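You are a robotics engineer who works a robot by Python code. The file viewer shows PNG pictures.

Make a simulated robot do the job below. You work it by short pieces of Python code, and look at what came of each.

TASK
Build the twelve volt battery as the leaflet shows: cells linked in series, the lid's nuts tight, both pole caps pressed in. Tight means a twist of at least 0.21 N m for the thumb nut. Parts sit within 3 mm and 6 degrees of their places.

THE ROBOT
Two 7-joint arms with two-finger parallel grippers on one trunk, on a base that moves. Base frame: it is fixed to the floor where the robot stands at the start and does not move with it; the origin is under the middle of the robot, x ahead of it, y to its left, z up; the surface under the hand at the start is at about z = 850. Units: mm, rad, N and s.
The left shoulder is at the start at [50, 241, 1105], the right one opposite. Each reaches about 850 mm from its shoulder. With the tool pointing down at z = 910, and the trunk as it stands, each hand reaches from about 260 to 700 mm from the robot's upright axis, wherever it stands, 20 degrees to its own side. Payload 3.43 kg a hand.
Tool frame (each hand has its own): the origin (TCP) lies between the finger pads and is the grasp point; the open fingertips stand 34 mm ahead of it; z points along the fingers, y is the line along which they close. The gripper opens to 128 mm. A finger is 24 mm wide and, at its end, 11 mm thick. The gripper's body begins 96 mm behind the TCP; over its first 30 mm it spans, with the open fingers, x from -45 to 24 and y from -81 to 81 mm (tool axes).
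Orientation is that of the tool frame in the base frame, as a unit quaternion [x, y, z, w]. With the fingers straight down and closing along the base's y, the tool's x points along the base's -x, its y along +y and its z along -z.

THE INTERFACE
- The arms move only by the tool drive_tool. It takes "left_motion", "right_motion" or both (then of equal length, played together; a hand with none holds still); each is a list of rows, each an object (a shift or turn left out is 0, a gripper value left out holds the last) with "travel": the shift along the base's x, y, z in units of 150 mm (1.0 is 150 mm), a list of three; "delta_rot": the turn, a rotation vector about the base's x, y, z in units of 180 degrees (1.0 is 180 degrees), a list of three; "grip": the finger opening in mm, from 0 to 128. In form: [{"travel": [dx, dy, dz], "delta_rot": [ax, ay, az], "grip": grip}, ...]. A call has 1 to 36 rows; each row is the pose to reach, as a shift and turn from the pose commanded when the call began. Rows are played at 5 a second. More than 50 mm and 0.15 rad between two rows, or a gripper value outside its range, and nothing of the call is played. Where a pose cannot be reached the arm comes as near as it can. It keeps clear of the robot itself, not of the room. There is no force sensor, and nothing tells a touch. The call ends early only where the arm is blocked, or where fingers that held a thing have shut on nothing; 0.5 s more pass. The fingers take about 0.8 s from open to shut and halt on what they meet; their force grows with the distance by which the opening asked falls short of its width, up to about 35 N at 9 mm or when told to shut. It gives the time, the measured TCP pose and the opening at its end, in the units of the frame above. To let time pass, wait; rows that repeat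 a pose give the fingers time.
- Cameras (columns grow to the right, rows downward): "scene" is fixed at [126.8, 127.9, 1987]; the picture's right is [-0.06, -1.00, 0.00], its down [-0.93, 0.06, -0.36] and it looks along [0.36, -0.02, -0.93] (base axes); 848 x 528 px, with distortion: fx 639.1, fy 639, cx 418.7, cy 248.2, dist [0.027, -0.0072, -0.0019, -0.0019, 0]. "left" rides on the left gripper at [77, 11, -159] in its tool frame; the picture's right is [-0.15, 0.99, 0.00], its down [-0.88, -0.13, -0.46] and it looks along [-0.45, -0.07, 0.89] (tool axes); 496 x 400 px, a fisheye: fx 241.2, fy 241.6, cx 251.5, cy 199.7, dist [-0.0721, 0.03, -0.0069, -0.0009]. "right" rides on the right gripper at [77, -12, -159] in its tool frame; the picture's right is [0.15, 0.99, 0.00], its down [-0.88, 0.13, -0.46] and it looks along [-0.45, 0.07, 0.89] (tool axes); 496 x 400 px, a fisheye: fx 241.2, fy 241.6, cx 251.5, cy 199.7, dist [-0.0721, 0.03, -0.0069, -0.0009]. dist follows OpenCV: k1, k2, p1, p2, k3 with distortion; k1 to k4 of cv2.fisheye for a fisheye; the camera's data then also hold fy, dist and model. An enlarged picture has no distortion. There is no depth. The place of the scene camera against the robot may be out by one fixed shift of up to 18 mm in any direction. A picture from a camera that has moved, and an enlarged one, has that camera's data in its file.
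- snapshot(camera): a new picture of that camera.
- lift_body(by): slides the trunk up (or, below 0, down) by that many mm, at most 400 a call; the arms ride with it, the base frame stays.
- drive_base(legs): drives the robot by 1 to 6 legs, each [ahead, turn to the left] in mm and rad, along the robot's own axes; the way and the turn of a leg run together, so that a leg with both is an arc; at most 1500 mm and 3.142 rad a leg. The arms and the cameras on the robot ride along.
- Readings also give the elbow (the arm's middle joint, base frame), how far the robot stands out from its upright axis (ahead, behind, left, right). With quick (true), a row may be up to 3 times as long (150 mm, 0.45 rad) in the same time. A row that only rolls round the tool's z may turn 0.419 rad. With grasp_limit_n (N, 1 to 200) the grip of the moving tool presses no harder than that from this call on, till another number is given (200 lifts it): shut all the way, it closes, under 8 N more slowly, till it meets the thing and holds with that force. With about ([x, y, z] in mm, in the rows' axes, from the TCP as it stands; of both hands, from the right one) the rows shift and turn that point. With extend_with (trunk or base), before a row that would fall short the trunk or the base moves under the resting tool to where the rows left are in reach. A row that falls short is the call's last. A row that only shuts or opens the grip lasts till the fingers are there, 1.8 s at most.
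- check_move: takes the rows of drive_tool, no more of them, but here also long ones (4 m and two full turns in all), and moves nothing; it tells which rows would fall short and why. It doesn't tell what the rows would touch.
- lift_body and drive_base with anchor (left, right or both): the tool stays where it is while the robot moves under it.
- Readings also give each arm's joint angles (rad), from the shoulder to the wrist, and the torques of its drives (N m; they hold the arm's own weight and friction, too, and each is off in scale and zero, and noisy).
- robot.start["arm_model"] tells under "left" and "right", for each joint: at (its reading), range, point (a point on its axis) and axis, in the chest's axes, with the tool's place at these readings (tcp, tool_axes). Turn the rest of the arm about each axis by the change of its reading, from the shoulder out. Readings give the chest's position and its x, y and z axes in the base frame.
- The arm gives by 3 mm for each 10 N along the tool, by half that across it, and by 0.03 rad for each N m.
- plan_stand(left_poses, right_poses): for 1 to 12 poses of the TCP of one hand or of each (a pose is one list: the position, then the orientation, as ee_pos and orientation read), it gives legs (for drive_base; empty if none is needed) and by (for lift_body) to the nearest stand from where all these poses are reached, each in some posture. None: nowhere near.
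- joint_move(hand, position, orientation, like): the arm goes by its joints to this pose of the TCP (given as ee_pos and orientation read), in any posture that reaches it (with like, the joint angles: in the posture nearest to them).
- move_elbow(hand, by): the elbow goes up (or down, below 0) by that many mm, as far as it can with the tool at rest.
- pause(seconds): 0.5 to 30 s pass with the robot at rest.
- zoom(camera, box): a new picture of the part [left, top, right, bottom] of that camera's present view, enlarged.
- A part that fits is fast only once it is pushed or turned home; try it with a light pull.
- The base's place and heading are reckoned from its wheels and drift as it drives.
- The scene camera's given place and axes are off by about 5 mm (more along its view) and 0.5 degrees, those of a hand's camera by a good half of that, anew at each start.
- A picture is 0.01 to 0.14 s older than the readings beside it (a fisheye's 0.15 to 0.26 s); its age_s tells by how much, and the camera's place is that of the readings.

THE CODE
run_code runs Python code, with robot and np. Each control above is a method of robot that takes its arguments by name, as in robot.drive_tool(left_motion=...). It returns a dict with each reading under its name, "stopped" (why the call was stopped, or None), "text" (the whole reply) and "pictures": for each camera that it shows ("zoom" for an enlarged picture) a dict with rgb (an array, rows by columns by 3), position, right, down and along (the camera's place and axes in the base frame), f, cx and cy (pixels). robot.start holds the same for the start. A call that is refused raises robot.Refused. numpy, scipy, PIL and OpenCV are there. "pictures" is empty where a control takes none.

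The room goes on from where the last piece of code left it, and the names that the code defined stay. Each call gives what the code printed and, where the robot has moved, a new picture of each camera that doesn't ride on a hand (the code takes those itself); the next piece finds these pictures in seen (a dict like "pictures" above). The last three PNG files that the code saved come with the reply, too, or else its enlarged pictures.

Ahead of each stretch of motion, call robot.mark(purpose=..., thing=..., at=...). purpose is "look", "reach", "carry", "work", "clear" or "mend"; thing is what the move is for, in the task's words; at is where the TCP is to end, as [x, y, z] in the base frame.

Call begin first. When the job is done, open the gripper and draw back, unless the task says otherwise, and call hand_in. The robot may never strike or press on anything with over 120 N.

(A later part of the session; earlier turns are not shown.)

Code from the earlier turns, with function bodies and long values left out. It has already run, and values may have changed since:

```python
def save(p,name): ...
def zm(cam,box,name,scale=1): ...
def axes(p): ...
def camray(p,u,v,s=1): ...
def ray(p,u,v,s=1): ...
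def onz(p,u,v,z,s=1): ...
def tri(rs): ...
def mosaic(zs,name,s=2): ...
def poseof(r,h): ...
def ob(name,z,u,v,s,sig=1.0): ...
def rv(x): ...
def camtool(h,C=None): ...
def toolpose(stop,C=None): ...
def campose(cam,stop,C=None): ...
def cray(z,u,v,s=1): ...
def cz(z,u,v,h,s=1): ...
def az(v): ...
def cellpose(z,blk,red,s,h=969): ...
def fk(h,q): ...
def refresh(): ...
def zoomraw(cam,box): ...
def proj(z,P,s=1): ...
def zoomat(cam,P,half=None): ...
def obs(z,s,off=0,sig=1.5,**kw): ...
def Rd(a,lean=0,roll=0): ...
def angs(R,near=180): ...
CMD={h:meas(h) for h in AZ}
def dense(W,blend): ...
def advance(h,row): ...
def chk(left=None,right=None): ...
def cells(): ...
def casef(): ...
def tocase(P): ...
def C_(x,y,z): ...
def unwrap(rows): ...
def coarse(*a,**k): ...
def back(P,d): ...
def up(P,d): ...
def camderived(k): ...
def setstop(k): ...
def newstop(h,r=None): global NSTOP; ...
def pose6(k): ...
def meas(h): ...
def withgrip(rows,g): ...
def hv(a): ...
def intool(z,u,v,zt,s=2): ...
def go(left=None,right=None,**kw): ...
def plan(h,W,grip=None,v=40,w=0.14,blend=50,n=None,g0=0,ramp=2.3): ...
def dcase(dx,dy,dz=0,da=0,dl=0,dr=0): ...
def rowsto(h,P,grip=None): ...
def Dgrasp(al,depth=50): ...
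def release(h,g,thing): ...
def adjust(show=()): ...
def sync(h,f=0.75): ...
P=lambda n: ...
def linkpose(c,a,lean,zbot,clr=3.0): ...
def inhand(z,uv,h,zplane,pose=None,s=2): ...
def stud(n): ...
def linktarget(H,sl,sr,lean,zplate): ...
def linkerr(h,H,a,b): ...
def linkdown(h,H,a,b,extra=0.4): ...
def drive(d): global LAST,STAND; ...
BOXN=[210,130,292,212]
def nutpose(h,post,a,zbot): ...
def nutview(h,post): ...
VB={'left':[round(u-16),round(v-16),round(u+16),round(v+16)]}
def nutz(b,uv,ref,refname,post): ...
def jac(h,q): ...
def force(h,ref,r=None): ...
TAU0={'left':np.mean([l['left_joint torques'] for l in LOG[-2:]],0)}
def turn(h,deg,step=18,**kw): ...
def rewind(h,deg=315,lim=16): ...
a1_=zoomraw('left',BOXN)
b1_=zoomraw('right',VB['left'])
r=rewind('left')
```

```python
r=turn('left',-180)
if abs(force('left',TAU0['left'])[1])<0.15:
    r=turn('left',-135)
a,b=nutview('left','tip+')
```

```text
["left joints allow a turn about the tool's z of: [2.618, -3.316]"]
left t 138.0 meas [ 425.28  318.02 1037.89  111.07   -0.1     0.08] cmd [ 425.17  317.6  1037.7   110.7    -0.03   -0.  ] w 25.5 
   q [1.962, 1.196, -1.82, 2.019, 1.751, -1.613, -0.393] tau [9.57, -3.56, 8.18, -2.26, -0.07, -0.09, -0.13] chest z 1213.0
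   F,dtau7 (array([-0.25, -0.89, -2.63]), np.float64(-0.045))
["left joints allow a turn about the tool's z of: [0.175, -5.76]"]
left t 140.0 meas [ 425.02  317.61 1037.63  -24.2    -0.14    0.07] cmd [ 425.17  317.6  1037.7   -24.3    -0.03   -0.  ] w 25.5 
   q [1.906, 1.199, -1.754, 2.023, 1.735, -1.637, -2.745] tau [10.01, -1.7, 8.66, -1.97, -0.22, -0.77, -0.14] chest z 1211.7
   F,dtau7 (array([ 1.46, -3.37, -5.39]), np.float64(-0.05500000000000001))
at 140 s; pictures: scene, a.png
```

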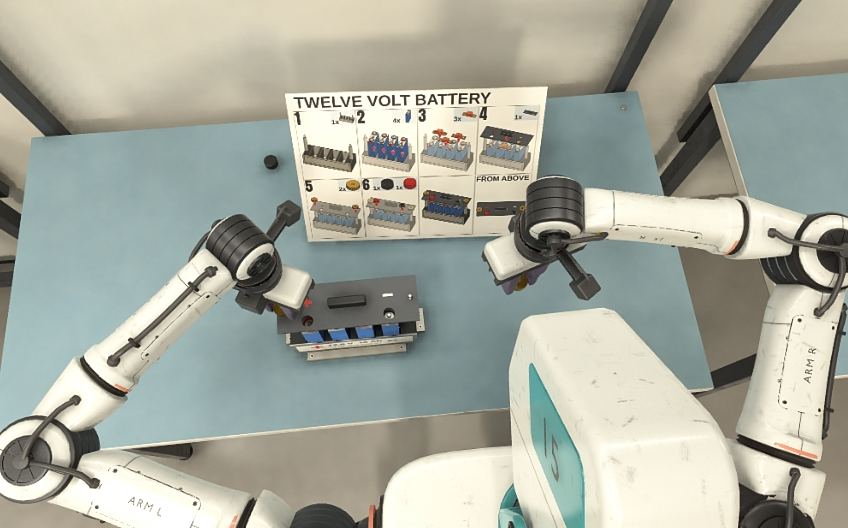

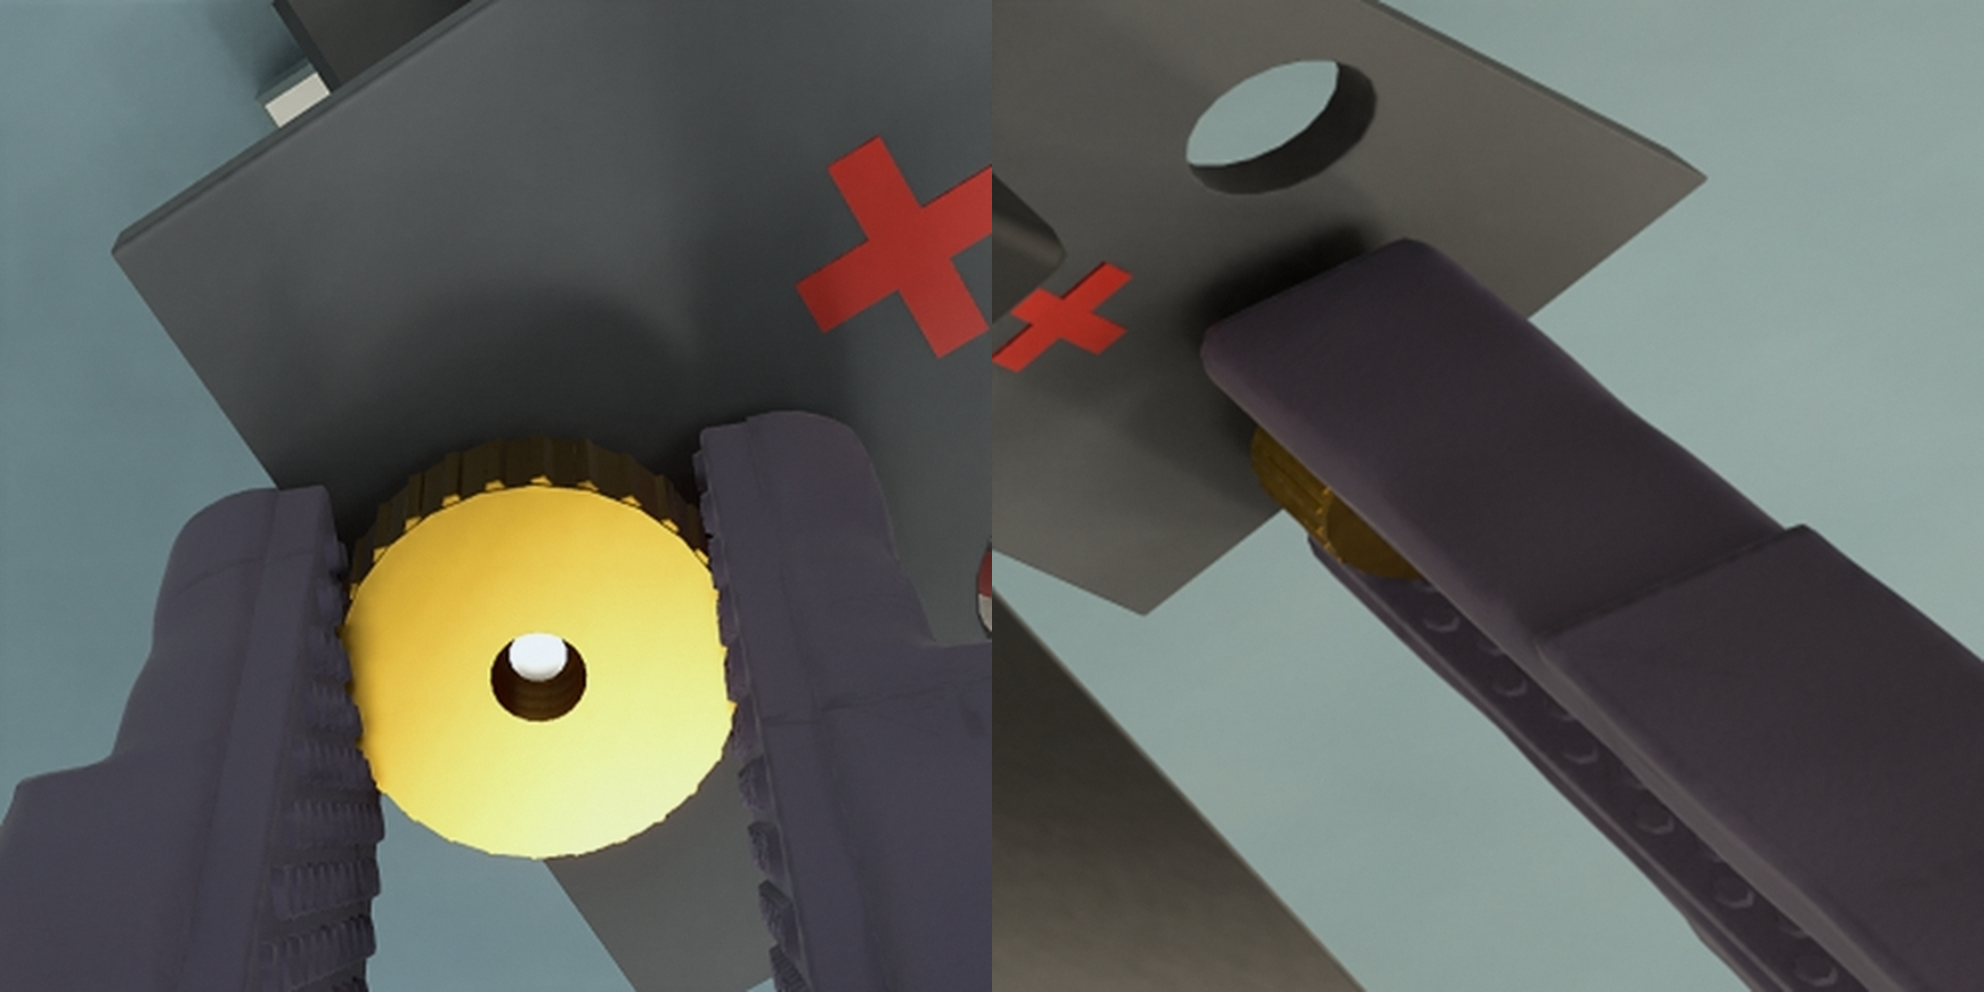

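```python
r=rewind('left')
t0=r['left_joint torques'][6]
a0=zoomraw('left',BOXN)
tot=0
while tot<300:
    r=turn('left',-45,step=15); tot+=45
    if r['left_joint torques'][6]<-0.24: break
print(tot)
a=zoomraw('left',BOXN); mosaic([a0,a],'a.png',2)
```

```text
["left joints allow a turn about the tool's z of: [5.76, -0.175]"]
left t 145.1 meas [ 424.87  318.31 1038.03  290.91   -0.15    0.12] cmd [ 425.17  317.6  1037.7   290.7    -0.03   -0.  ] w 25.3 
   q [2.056, 1.183, -1.93, 2.023, 1.768, -1.576, 2.745] tau [8.93, -4.09, 8.02, -2.04, -0.3, 0.47, -0.12] chest z 1211.8
   F,dtau7 (array([-2.43,  0.38,  0.06]), np.float64(-0.03499999999999999))
["left joints allow a turn about the tool's z of: [4.887, -1.047]"]
left t 146.2 meas [ 425.05  318.39 1037.75  245.64    0.11    0.07] cmd [ 425.17  317.6  1037.7   245.7    -0.03   -0.  ] w 25.6 
   q [2.042, 1.187, -1.911, 2.021, 1.768, -1.583, 1.953] tau [9.74, -4.83, 8.42, -2.79, -0.39, 0.25, -0.12] chest z 1211.6
   F,dtau7 (array([-2.26, -0.66, -2.31]), np.float64(-0.03499999999999999))
["left joints allow a turn about the tool's z of: [4.189, -1.745]"]
left t 147.5 meas [ 424.9   318.67 1037.86  200.97    0.12    0.13] cmd [ 425.17  317.6  1037.7   200.7    -0.03   -0.  ] w 25.6 
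   q [2.002, 1.194, -1.866, 2.021, 1.759, -1.597, 1.175] tau [9.89, -4.29, 8.22, -2.09, 0.08, -0.09, -0.06] chest z 1211.8
   F,dtau7 (array([ 0.22, -0.36, -3.23]), np.float64(0.02500000000000001))
["left joints allow a turn about the tool's z of: [3.316, -2.618]"]
left t 148.6 meas [ 425.52  317.93 1036.87  155.64    0.09    0.19] cmd [ 425.17  317.6  1037.7   155.7    -0.03   -0.  ] w 25.6 
   q [1.974, 1.194, -1.834, 2.018, 1.756, -1.611, 0.384] tau [10.63, -3.4, 9.06, -2.3, -0.06, -0.12, -0.14] chest z 1211.5
   F,dtau7 (array([-0.11, -0.95, -5.7 ]), np.float64(-0.05500000000000001))
["left joints allow a turn about the tool's z of: [2.618, -3.316]"]
left t 150.1 meas [ 426.1   318.39 1036.75  110.9     0.15    0.27] cmd [ 425.17  317.6  1037.7   110.7    -0.03   -0.  ] w 25.6 
   q [1.962, 1.192, -1.82, 2.018, 1.751, -1.618, -0.393] tau [12.32, -2.99, 10.12, -2.31, -0.07, -0.25, -0.01] chest z 1211.9
   F,dtau7 (array([ 0.3 , -1.35, -9.99]), np.float64(0.07500000000000001))
["left joints allow a turn about the tool's z of: [1.745, -4.189]"]
left t 151.2 meas [ 426.07  317.64 1036.93   65.7     0.12    0.35] cmd [ 425.17  317.6  1037.7    65.7    -0.03   -0.  ] w 25.6 
   q [1.936, 1.192, -1.787, 2.018, 1.744, -1.63, -1.178] tau [11.45, -3.2, 10.11, -2.85, -0.24, -0.13, -0.14] chest z 1211.5
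   F,dtau7 (array([-0.73, -1.54, -8.71]), np.float64(-0.05500000000000001))
["left joints allow a turn about the tool's z of: [1.047, -4.887]"]
left t 152.2 meas [ 425.53  318.12 1037.6    20.93   -0.06    0.33] cmd [ 425.17  317.6  1037.7    20.7    -0.03   -0.  ] w 25.6 
   q [1.923, 1.192, -1.773, 2.019, 1.74, -1.635, -1.957] tau [11.76, -3.37, 10.04, -2.95, -0.35, -0.17, -0.15] chest z 1211.3
   F,dtau7 (array([-0.95, -1.93, -8.86]), np.float64(-0.06499999999999999))
["left joints allow a turn about the tool's z of: [0.175, -5.76]"]
left t 153.2 meas [ 425.43  317.84 1037.22  -24.21   -0.12    0.14] cmd [ 425.17  317.6  1037.7   -24.3    -0.03   -0.  ] w 25.6 
   q [1.897, 1.196, -1.742, 2.021, 1.731, -1.642, -2.744] tau [11.63, -2.75, 10.21, -2.83, -0.43, -0.14, -0.14] chest z 1211.5
   F,dtau7 (array([-1.17, -2.08, -8.88]), np.float64(-0.05500000000000001))
315
at 153 s; pictures: scene, a.png
```

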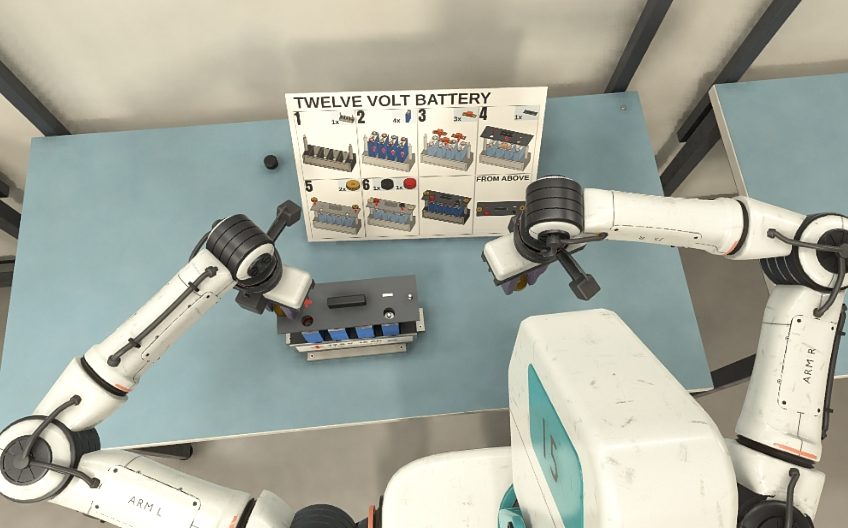

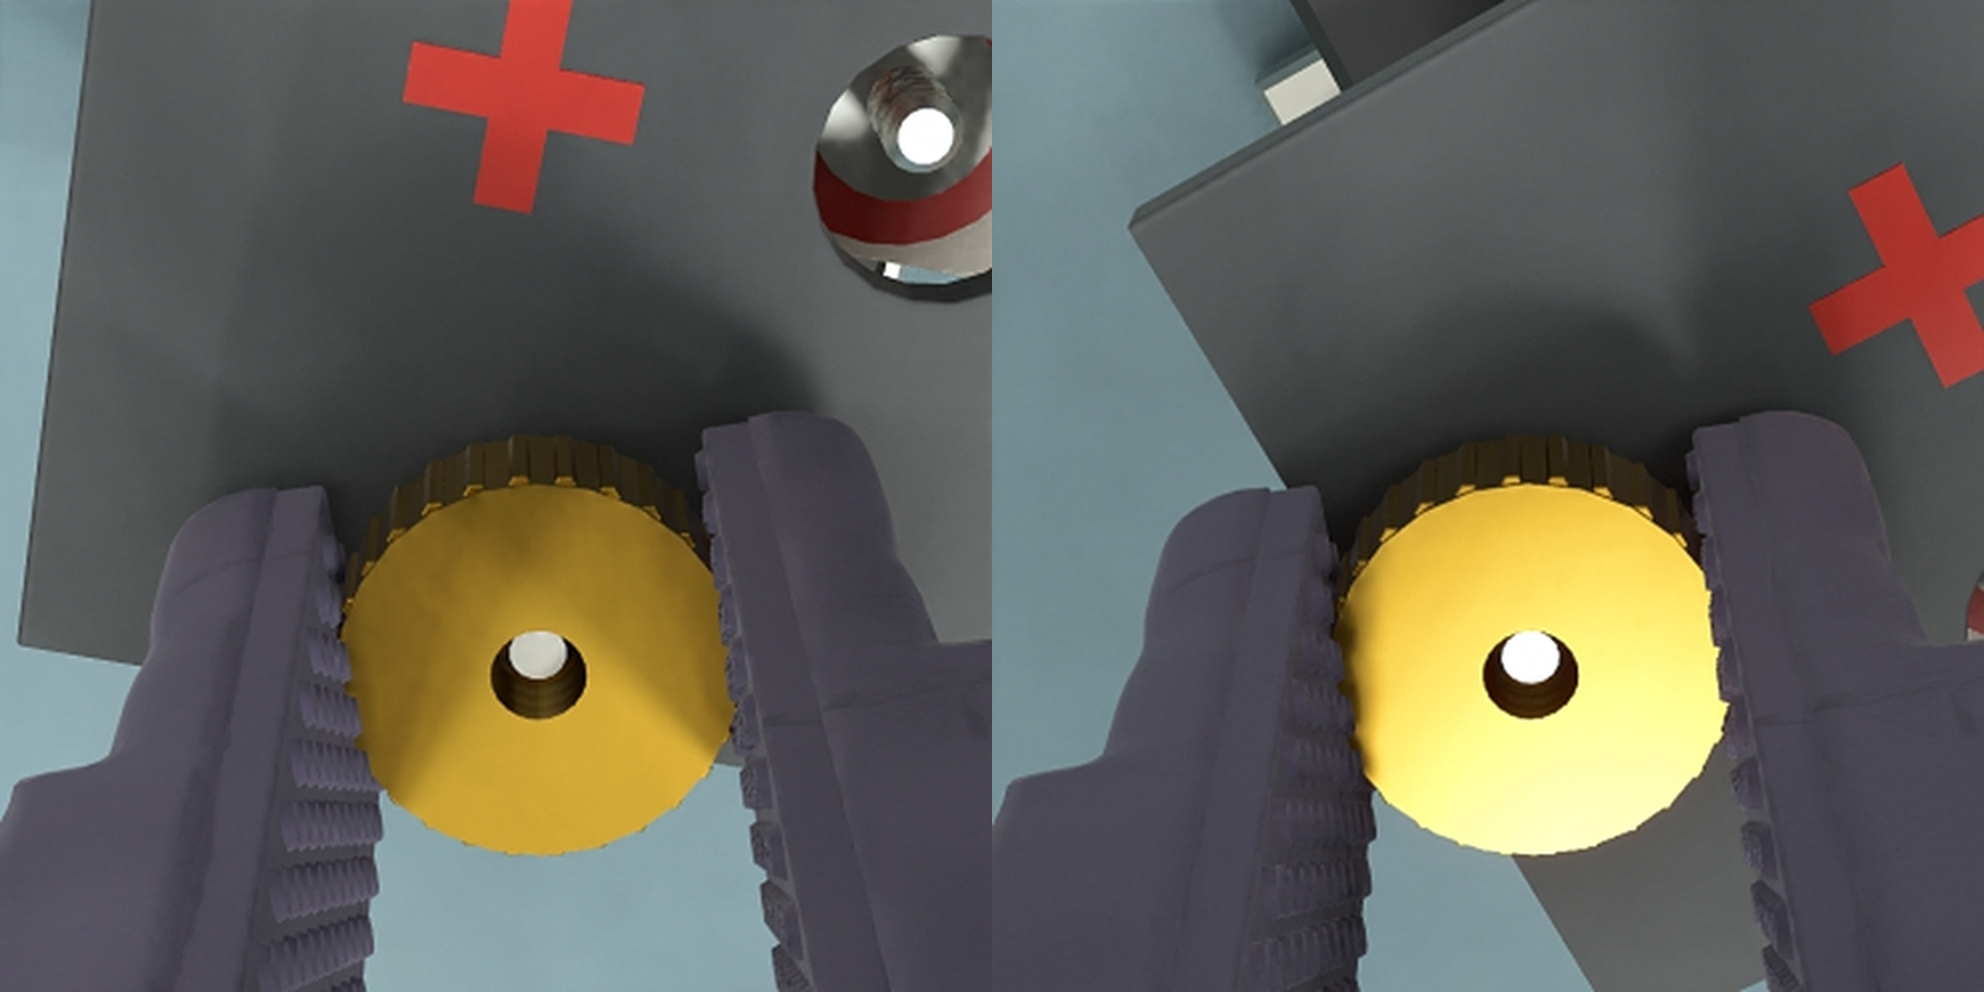

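```python
a,b=nutview('left','tip+')
s=zoomraw('scene',[272,270,424,364])
from PIL import Image
Image.fromarray(s['rgb']).save('b.png')
```

```text
at 153 s; pictures: a.png, b.png
```

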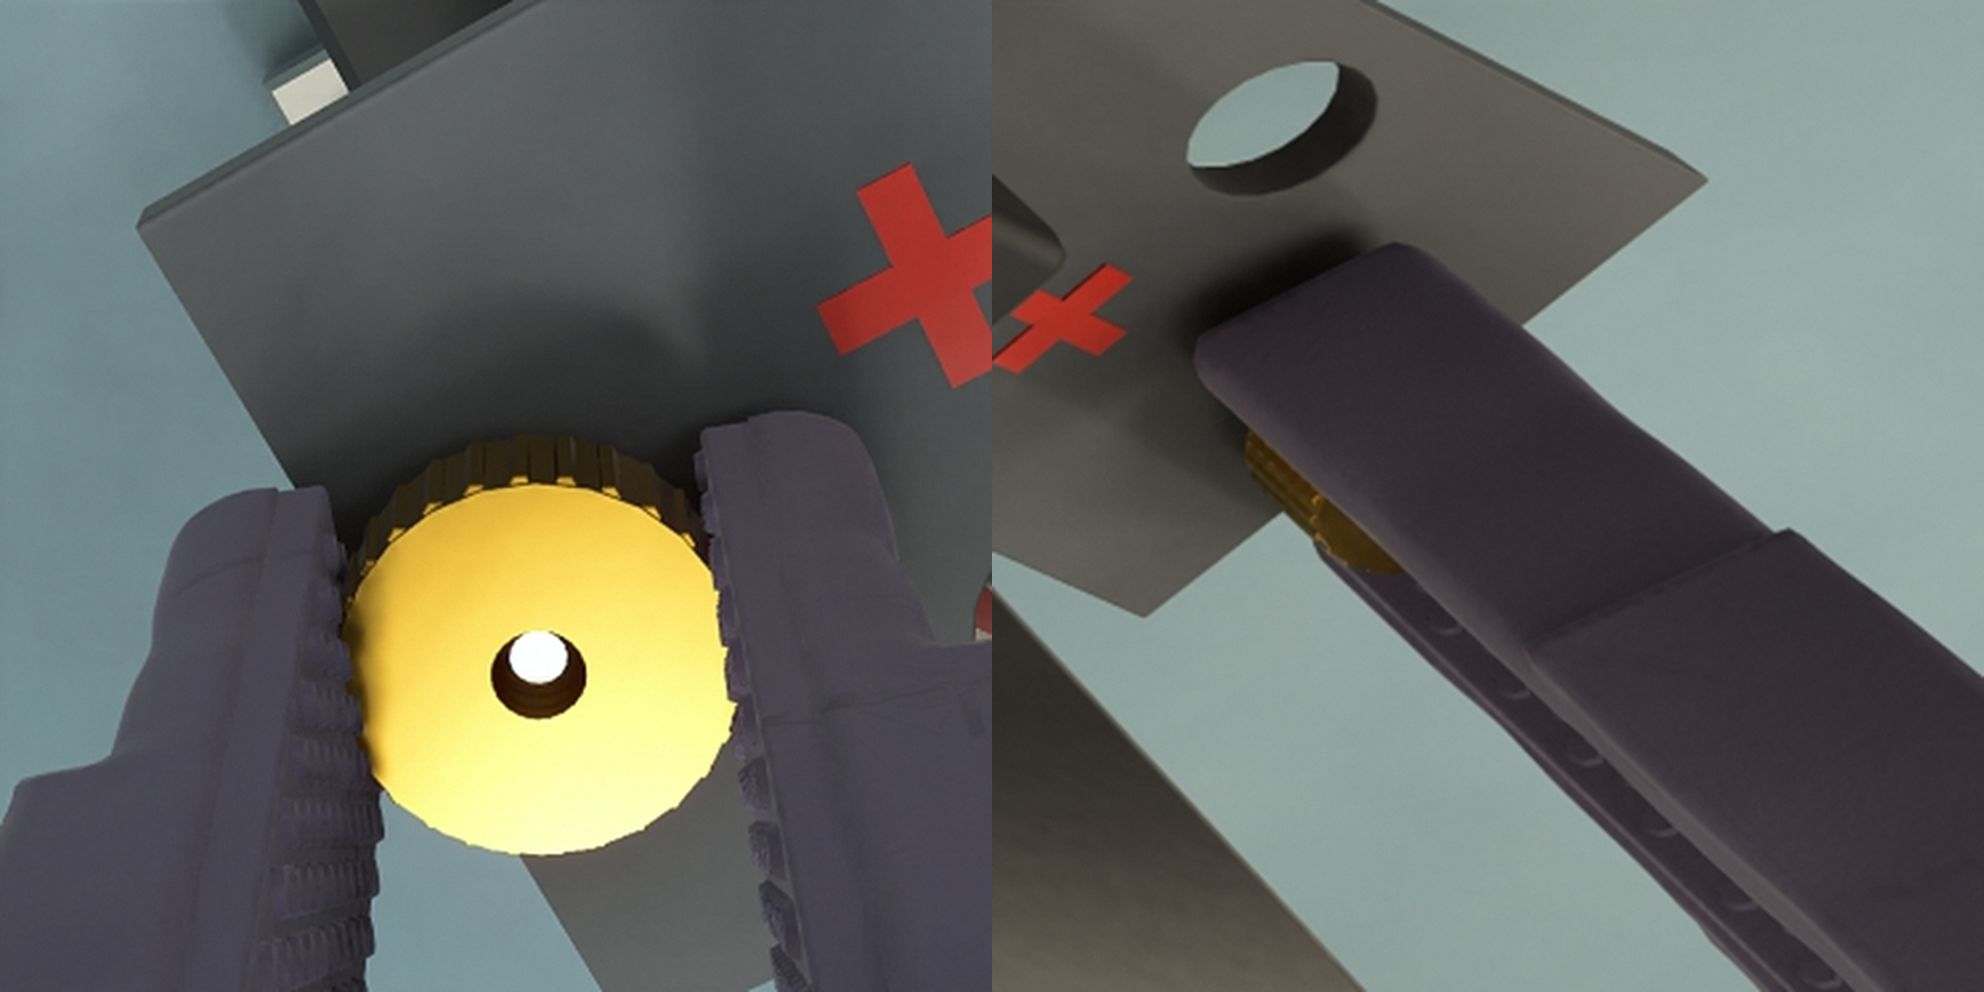

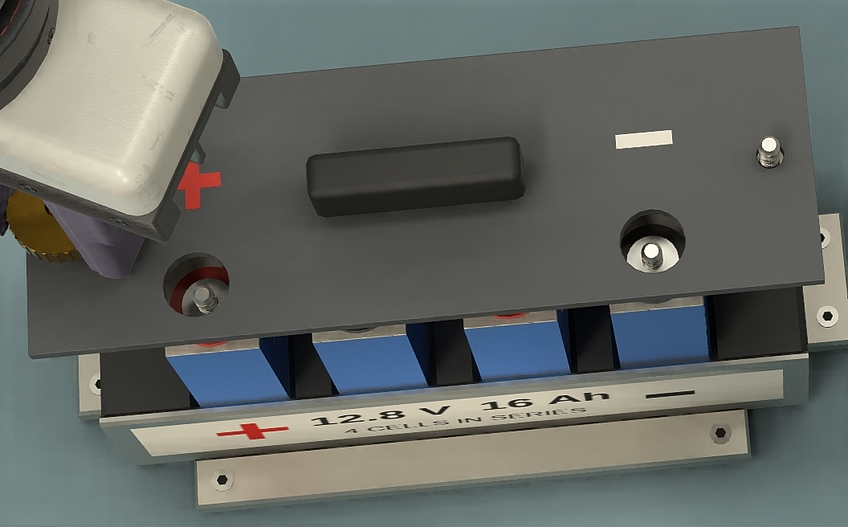

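```python
for n in ['QB+','Qp','tip+']:
    print(n,proj(a,P(n),2), proj(a0,P(n),2))
print({k:v for k,v in a.items() if k!='rgb'})
r=robot.snapshot(camera='left'); print(r['text'])
```

```text
QB+ [106.69 272.44] [ 21.98 630.86]
Qp [897.63 239.29] [523.32  79.74]
tip+ [540.22 655.73] [537.82 638.8 ]
{'position': array([ 490.2,  275. , 1195.8]), 'right': array([-0.54, -0.84, -0.  ]), 'down': array([-0.75,  0.48,  0.46]), 'along': array([-0.38,  0.25, -0.89]), 'f': 1393.7, 'cx': 251.0, 'cy': 422.7, 'age_s': 0.199, 'cam': 'left', 'stop': 'left119'}
taken
at 153 s; pictures: none, as the robot has not moved
```

```python
r=rewind('left')
a0=zoomraw('left',BOXN)
tot=0
for d in [90,45,45,45,45,45]:
    r=turn('left',-d,step=15); tot+=d
    if r['left_joint torques'][6]<-0.24: break
print(tot)
a=zoomraw('left',BOXN); mosaic([a0,a],'a.png',2)
```

```text
["left joints allow a turn about the tool's z of: [5.76, -0.175]"]
left t 159.1 meas [ 424.92  316.9  1040.75  291.02    0.15    0.17] cmd [ 425.17  317.6  1037.7   290.7    -0.03   -0.  ] w 25.6 
   q [2.051, 1.187, -1.913, 2.021, 1.773, -1.587, 2.742] tau [6.46, -4.61, 6.05, -1.78, 0.17, 0.22, -0.1] chest z 1210.5
   F,dtau7 (array([-0.55,  0.84,  5.65]), np.float64(-0.015))
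["left joints allow a turn about the tool's z of: [4.189, -1.745]"]
left t 160.7 meas [ 425.28  317.04 1040.29  201.1     0.1     0.04] cmd [ 425.17  317.6  1037.7   200.7    -0.03   -0.  ] w 25.6 
   q [1.995, 1.192, -1.852, 2.016, 1.763, -1.606, 1.173] tau [6.91, -3.99, 6.07, -2.13, 0.1, -0.06, -0.12] chest z 1211.3
   F,dtau7 (array([ 0.  , -0.35,  4.5 ]), np.float64(-0.03499999999999999))
["left joints allow a turn about the tool's z of: [3.316, -2.618]"]
left t 161.8 meas [ 424.94  317.   1040.01  155.75    0.1     0.07] cmd [ 425.17  317.6  1037.7   155.7    -0.03   -0.  ] w 25.6 
   q [1.995, 1.189, -1.855, 2.014, 1.761, -1.606, 0.384] tau [6.94, -3.63, 6.26, -1.34, 0.07, 0.02, -0.13] chest z 1212.5
   F,dtau7 (array([0.01, 0.05, 4.49]), np.float64(-0.045))
["left joints allow a turn about the tool's z of: [2.618, -3.316]"]
left t 162.8 meas [ 426.05  317.26 1040.45  111.24    0.3     0.29] cmd [ 425.17  317.6  1037.7   110.7    -0.03   -0.  ] w 25.6 
   q [1.993, 1.183, -1.852, 2.011, 1.763, -1.611, -0.393] tau [7.53, -4.47, 6.43, -2.15, -0.31, 0.35, -0.31] chest z 1211.0
   F,dtau7 (array([-2.24, -0.11,  4.54]), np.float64(-0.22499999999999998))
180
at 163 s; pictures: scene, a.png
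```

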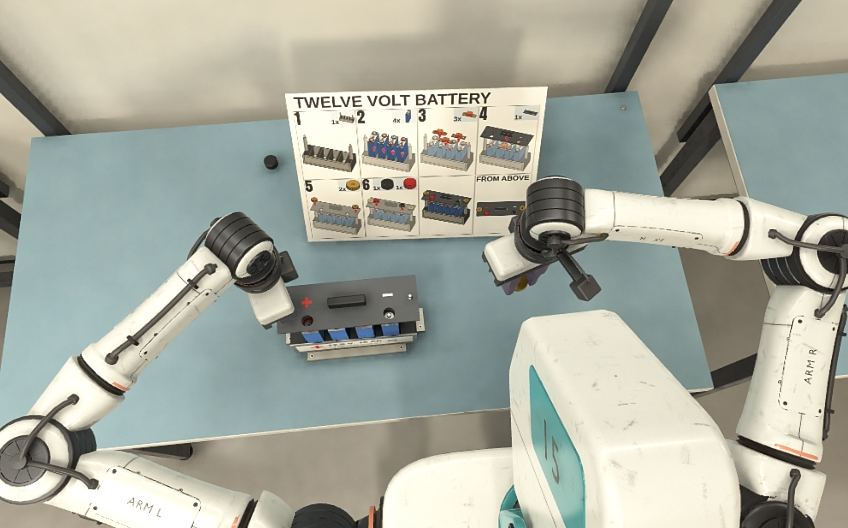

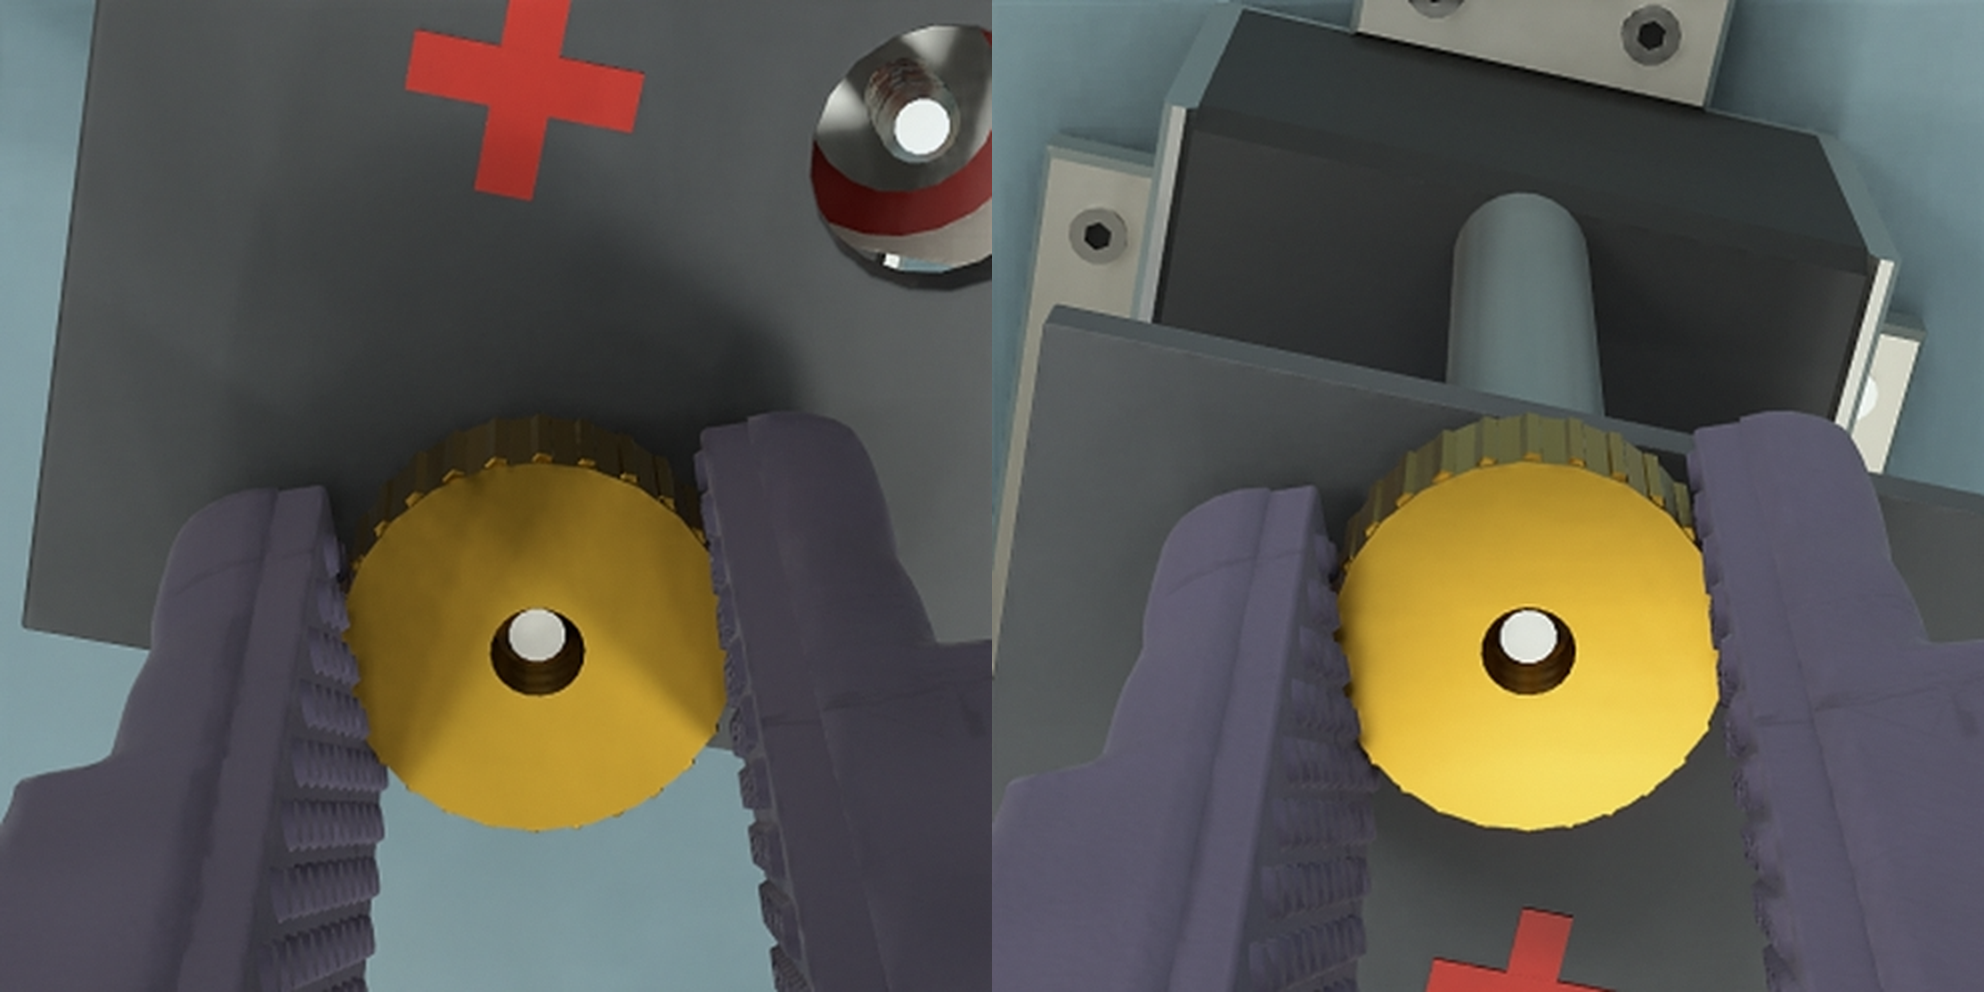

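```python
r=turn('left',-10,step=5)
a=zoomraw('left',BOXN); mosaic([a0,a],'a.png',2)
```

```text
["left joints allow a turn about the tool's z of: [2.443, -3.491]"]
left t 163.5 meas [ 426.38  317.21 1040.17  101.52    0.27    0.18] cmd [ 425.17  317.6  1037.7   100.7    -0.03   -0.  ] w 25.8 
   q [1.979, 1.185, -1.836, 2.012, 1.758, -1.618, -0.559] tau [7.64, -3.38, 6.73, -1.44, 0.08, -0.06, -0.4] chest z 1211.0
   F,dtau7 (array([ 0.27, -0.23,  2.55]), np.float64(-0.315))
at 163 s; pictures: scene, a.png
```

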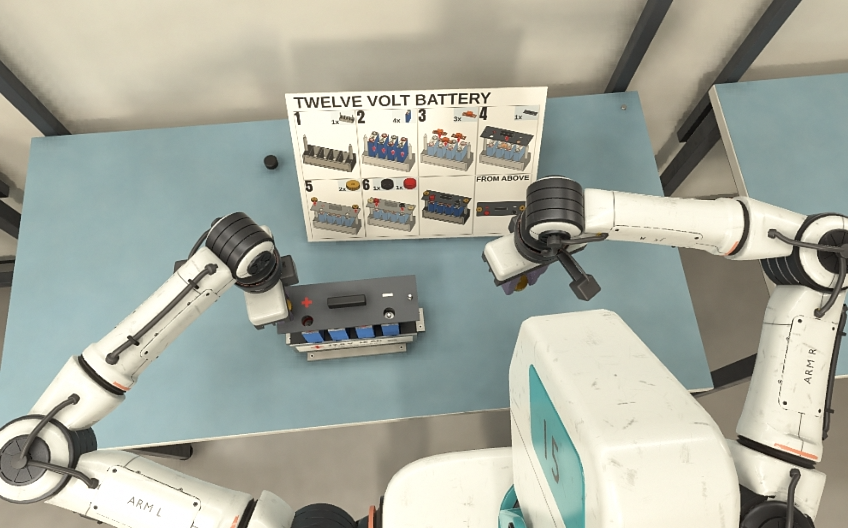

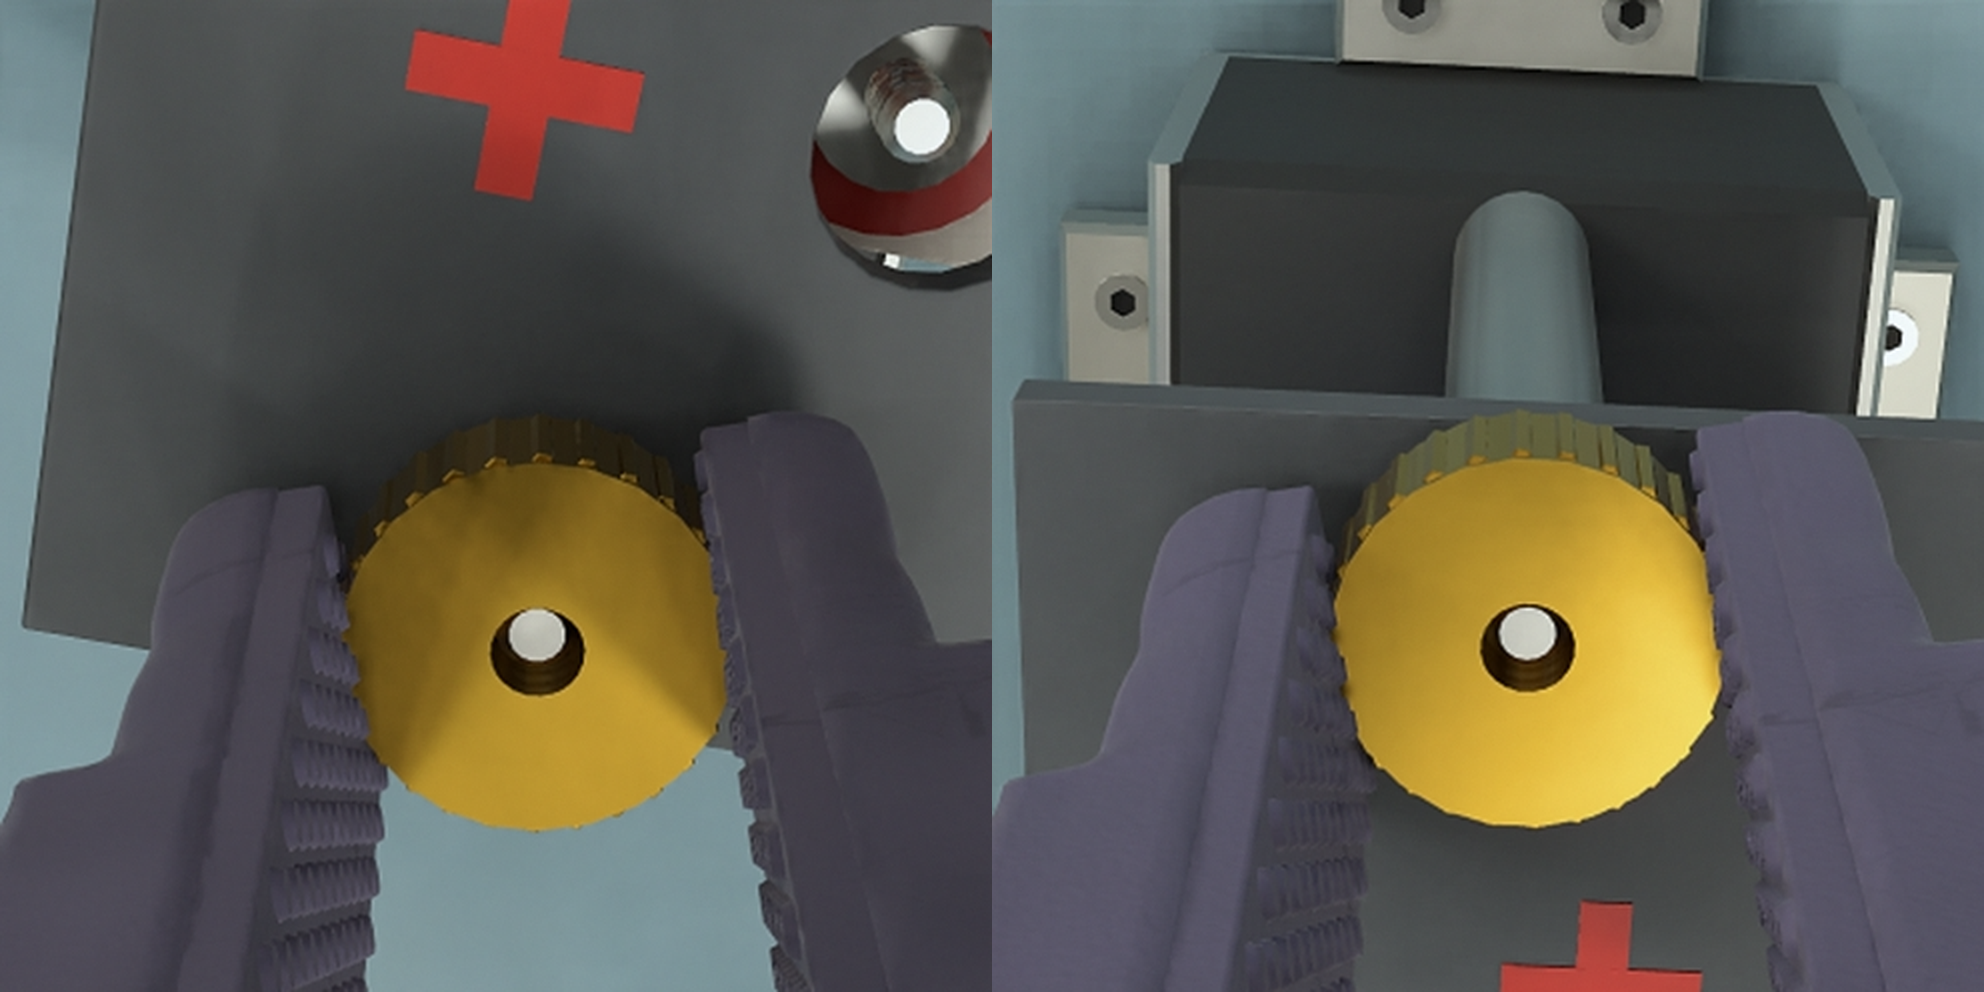

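```python
r=turn('left',-8,step=4,grasp_limit_n=22)
a1=zoomraw('left',BOXN); mosaic([a,a1],'a.png',2)
print(r['text'])
```

```text
["left joints allow a turn about the tool's z of: [2.269, -3.665]"]
left t 164.1 meas [ 426.    318.98 1040.77   93.57    0.2     0.16] cmd [ 425.17  317.6  1037.7    92.7    -0.03   -0.  ] w 26.5 
   q [1.969, 1.189, -1.822, 2.014, 1.756, -1.621, -0.696] tau [8.2, -4.64, 7.3, -1.37, 0.16, -0.13, -0.45] chest z 1211.0
   F,dtau7 (array([0.73, 0.01, 0.43]), np.float64(-0.365))
clock: 164.1
left_ee_pos: [424.8, 319.0, 1041.4]
left_orientation: [0.685, 0.728, 0.0, -0.002]
left_gripper_width: 26.5
left_joint angles: [1.969, 1.189, -1.822, 2.014, 1.756, -1.621, -0.696]
left_joint torques: [8.2, -4.64, 7.3, -1.37, 0.16, -0.13, -0.45]
left_elbow: [204.6, 520.1, 1258.3]
right_ee_pos: [423.6, -45.6, 1095.9]
right_orientation: [-0.17, 0.985, -0.001, 0.003]
right_gripper_width: 26.9
right_joint angles: [1.874, 0.38, -1.534, 1.792, -1.267, 1.651, -2.056]
right_joint torques: [13.06, 1.09, 6.63, -1.58, 0.1, 0.07, 0.03]
right_elbow: [358.2, -337.0, 1300.4]
left joints allow a turn about the tool's z of: [2.269, -3.665]
trunk travel left (down, up): [-383.0, 18.0]
robot x, y, heading: [29.6, 0.4, -0.002]
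stands out: [462.0, 280.0, 588.0, 390.0]
chest position: [29.5, -0.1, 1211.0]
chest axes: [[1.0, -0.0011, -0.0001], [0.0011, 1.0, 0.0], [0.0001, 0.0, 1.0]]
at 164 s; pictures: scene, a.png
```

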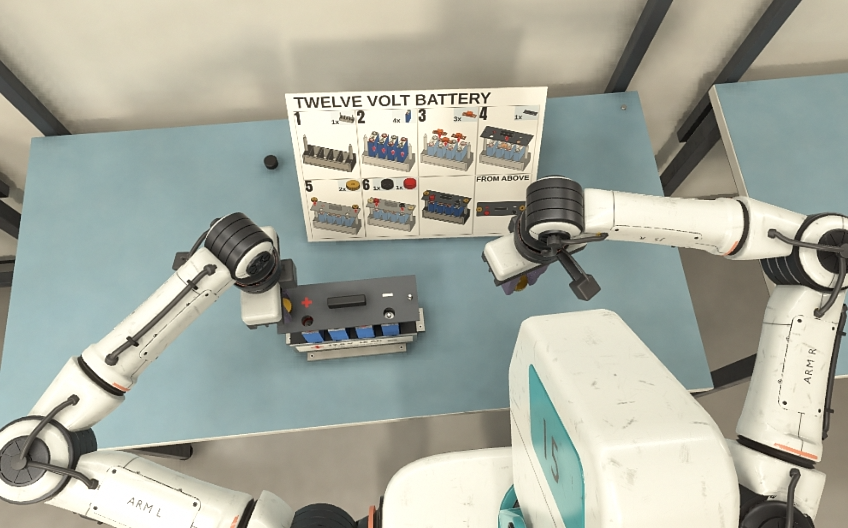

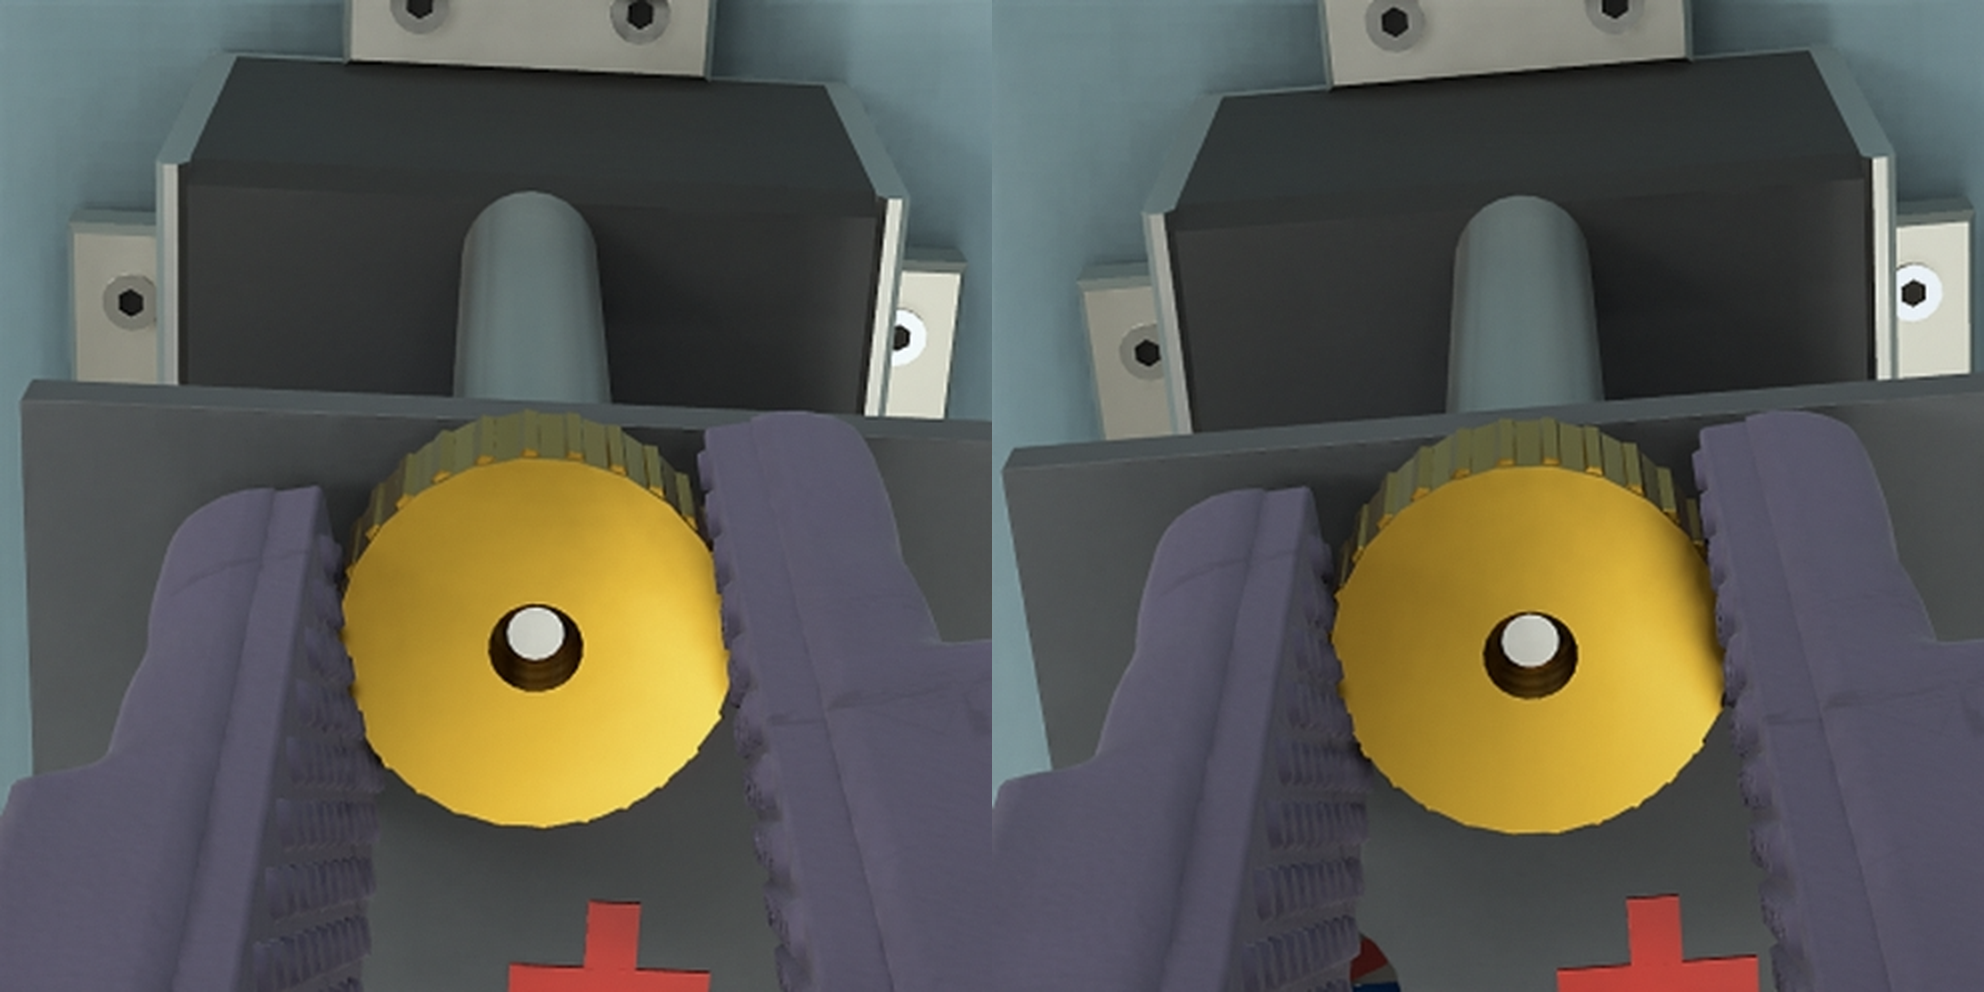

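```python
WL=[up(CMD['left'],45), np.array([425,368,1100,92.7,0,0.])]
HR=nutpose('right','tip-',232,1016.5); print(HR)
WR=[up(HR,35),HR]
chk(left=coarse('left',WL),right=coarse('right',WR))
print(BOXN)
```

```text
[ 429.48  117.75 1054.5   232.      0.      0.  ]
2 every row is in reach
[210, 130, 292, 212]
at 164 s; pictures: scene
```

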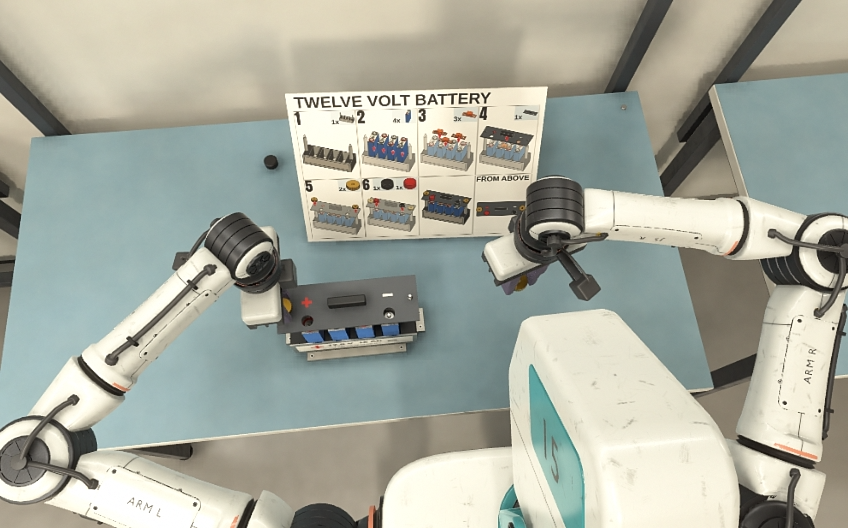

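```python
robot.mark(purpose='clear',thing='thumb nut on the + post',at=WL[-1][:3].tolist())
rl=[{'grip':44.0}]+plan('left',WL,grip=44,v=30,blend=25)
r=go(left=rl,grasp_limit_n=200)
robot.mark(purpose='carry',thing='second thumb nut',at=HR[:3].tolist())
r=go(right=plan('right',WR,v=32,blend=30,ramp=3.5))
z=zoomraw('right',[190,100,312,222]); zb=zoomraw('right',BOXN); mosaic([z,zb],'a.png',2)
for n in ['QB-','QF-','Qm','QH-','tip-','c4f','scr-']:
    print(n,proj(z,P(n),2),proj(zb,P(n),2)+[992,0])
```

```text
["left joints allow a turn about the tool's z of: [2.094, -3.84]"]
left t 166.1 meas [ 425.93  368.08 1101.23   93.      0.04    0.26] cmd [ 425.   368.  1100.    92.7    0.    -0. ] w 44.2 
   q [2.054, 1.257, -1.73, 1.892, 1.812, -1.812, -0.866] tau [8.8, -4.53, 7.49, -1.71, 0.13, -0.13, -0.13] chest z 1211.1
["right joints allow a turn about the tool's z of: [5.236, -0.349]"]
right t 168.5 meas [ 428.56  117.16 1054.14  231.73   -0.14    0.29] cmd [ 429.48  117.75 1054.5   232.      0.     -0.  ] w 26.9 
   q [1.775, -0.14, -1.545, 1.33, -1.381, 1.618, -2.569] tau [13.1, 2.28, 6.62, -0.95, 0.13, 0.05, 0.04] chest z 1211.1
QB- [190.89 679.82] [1007.44  630.7 ]
QF- [710.8  370.14] [1824.8   143.84]
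Qm [577.79 851.24] [1615.7  900.2]
QH- [776.91 743.92] [1928.75  731.48]
tip- [494.3  642.99] [1484.44  572.81]
c4f [766.42 715.73] [1912.25  687.16]
scr- [764.75 318.12] [1909.63   62.06]
at 168 s; pictures: scene, a.png
```

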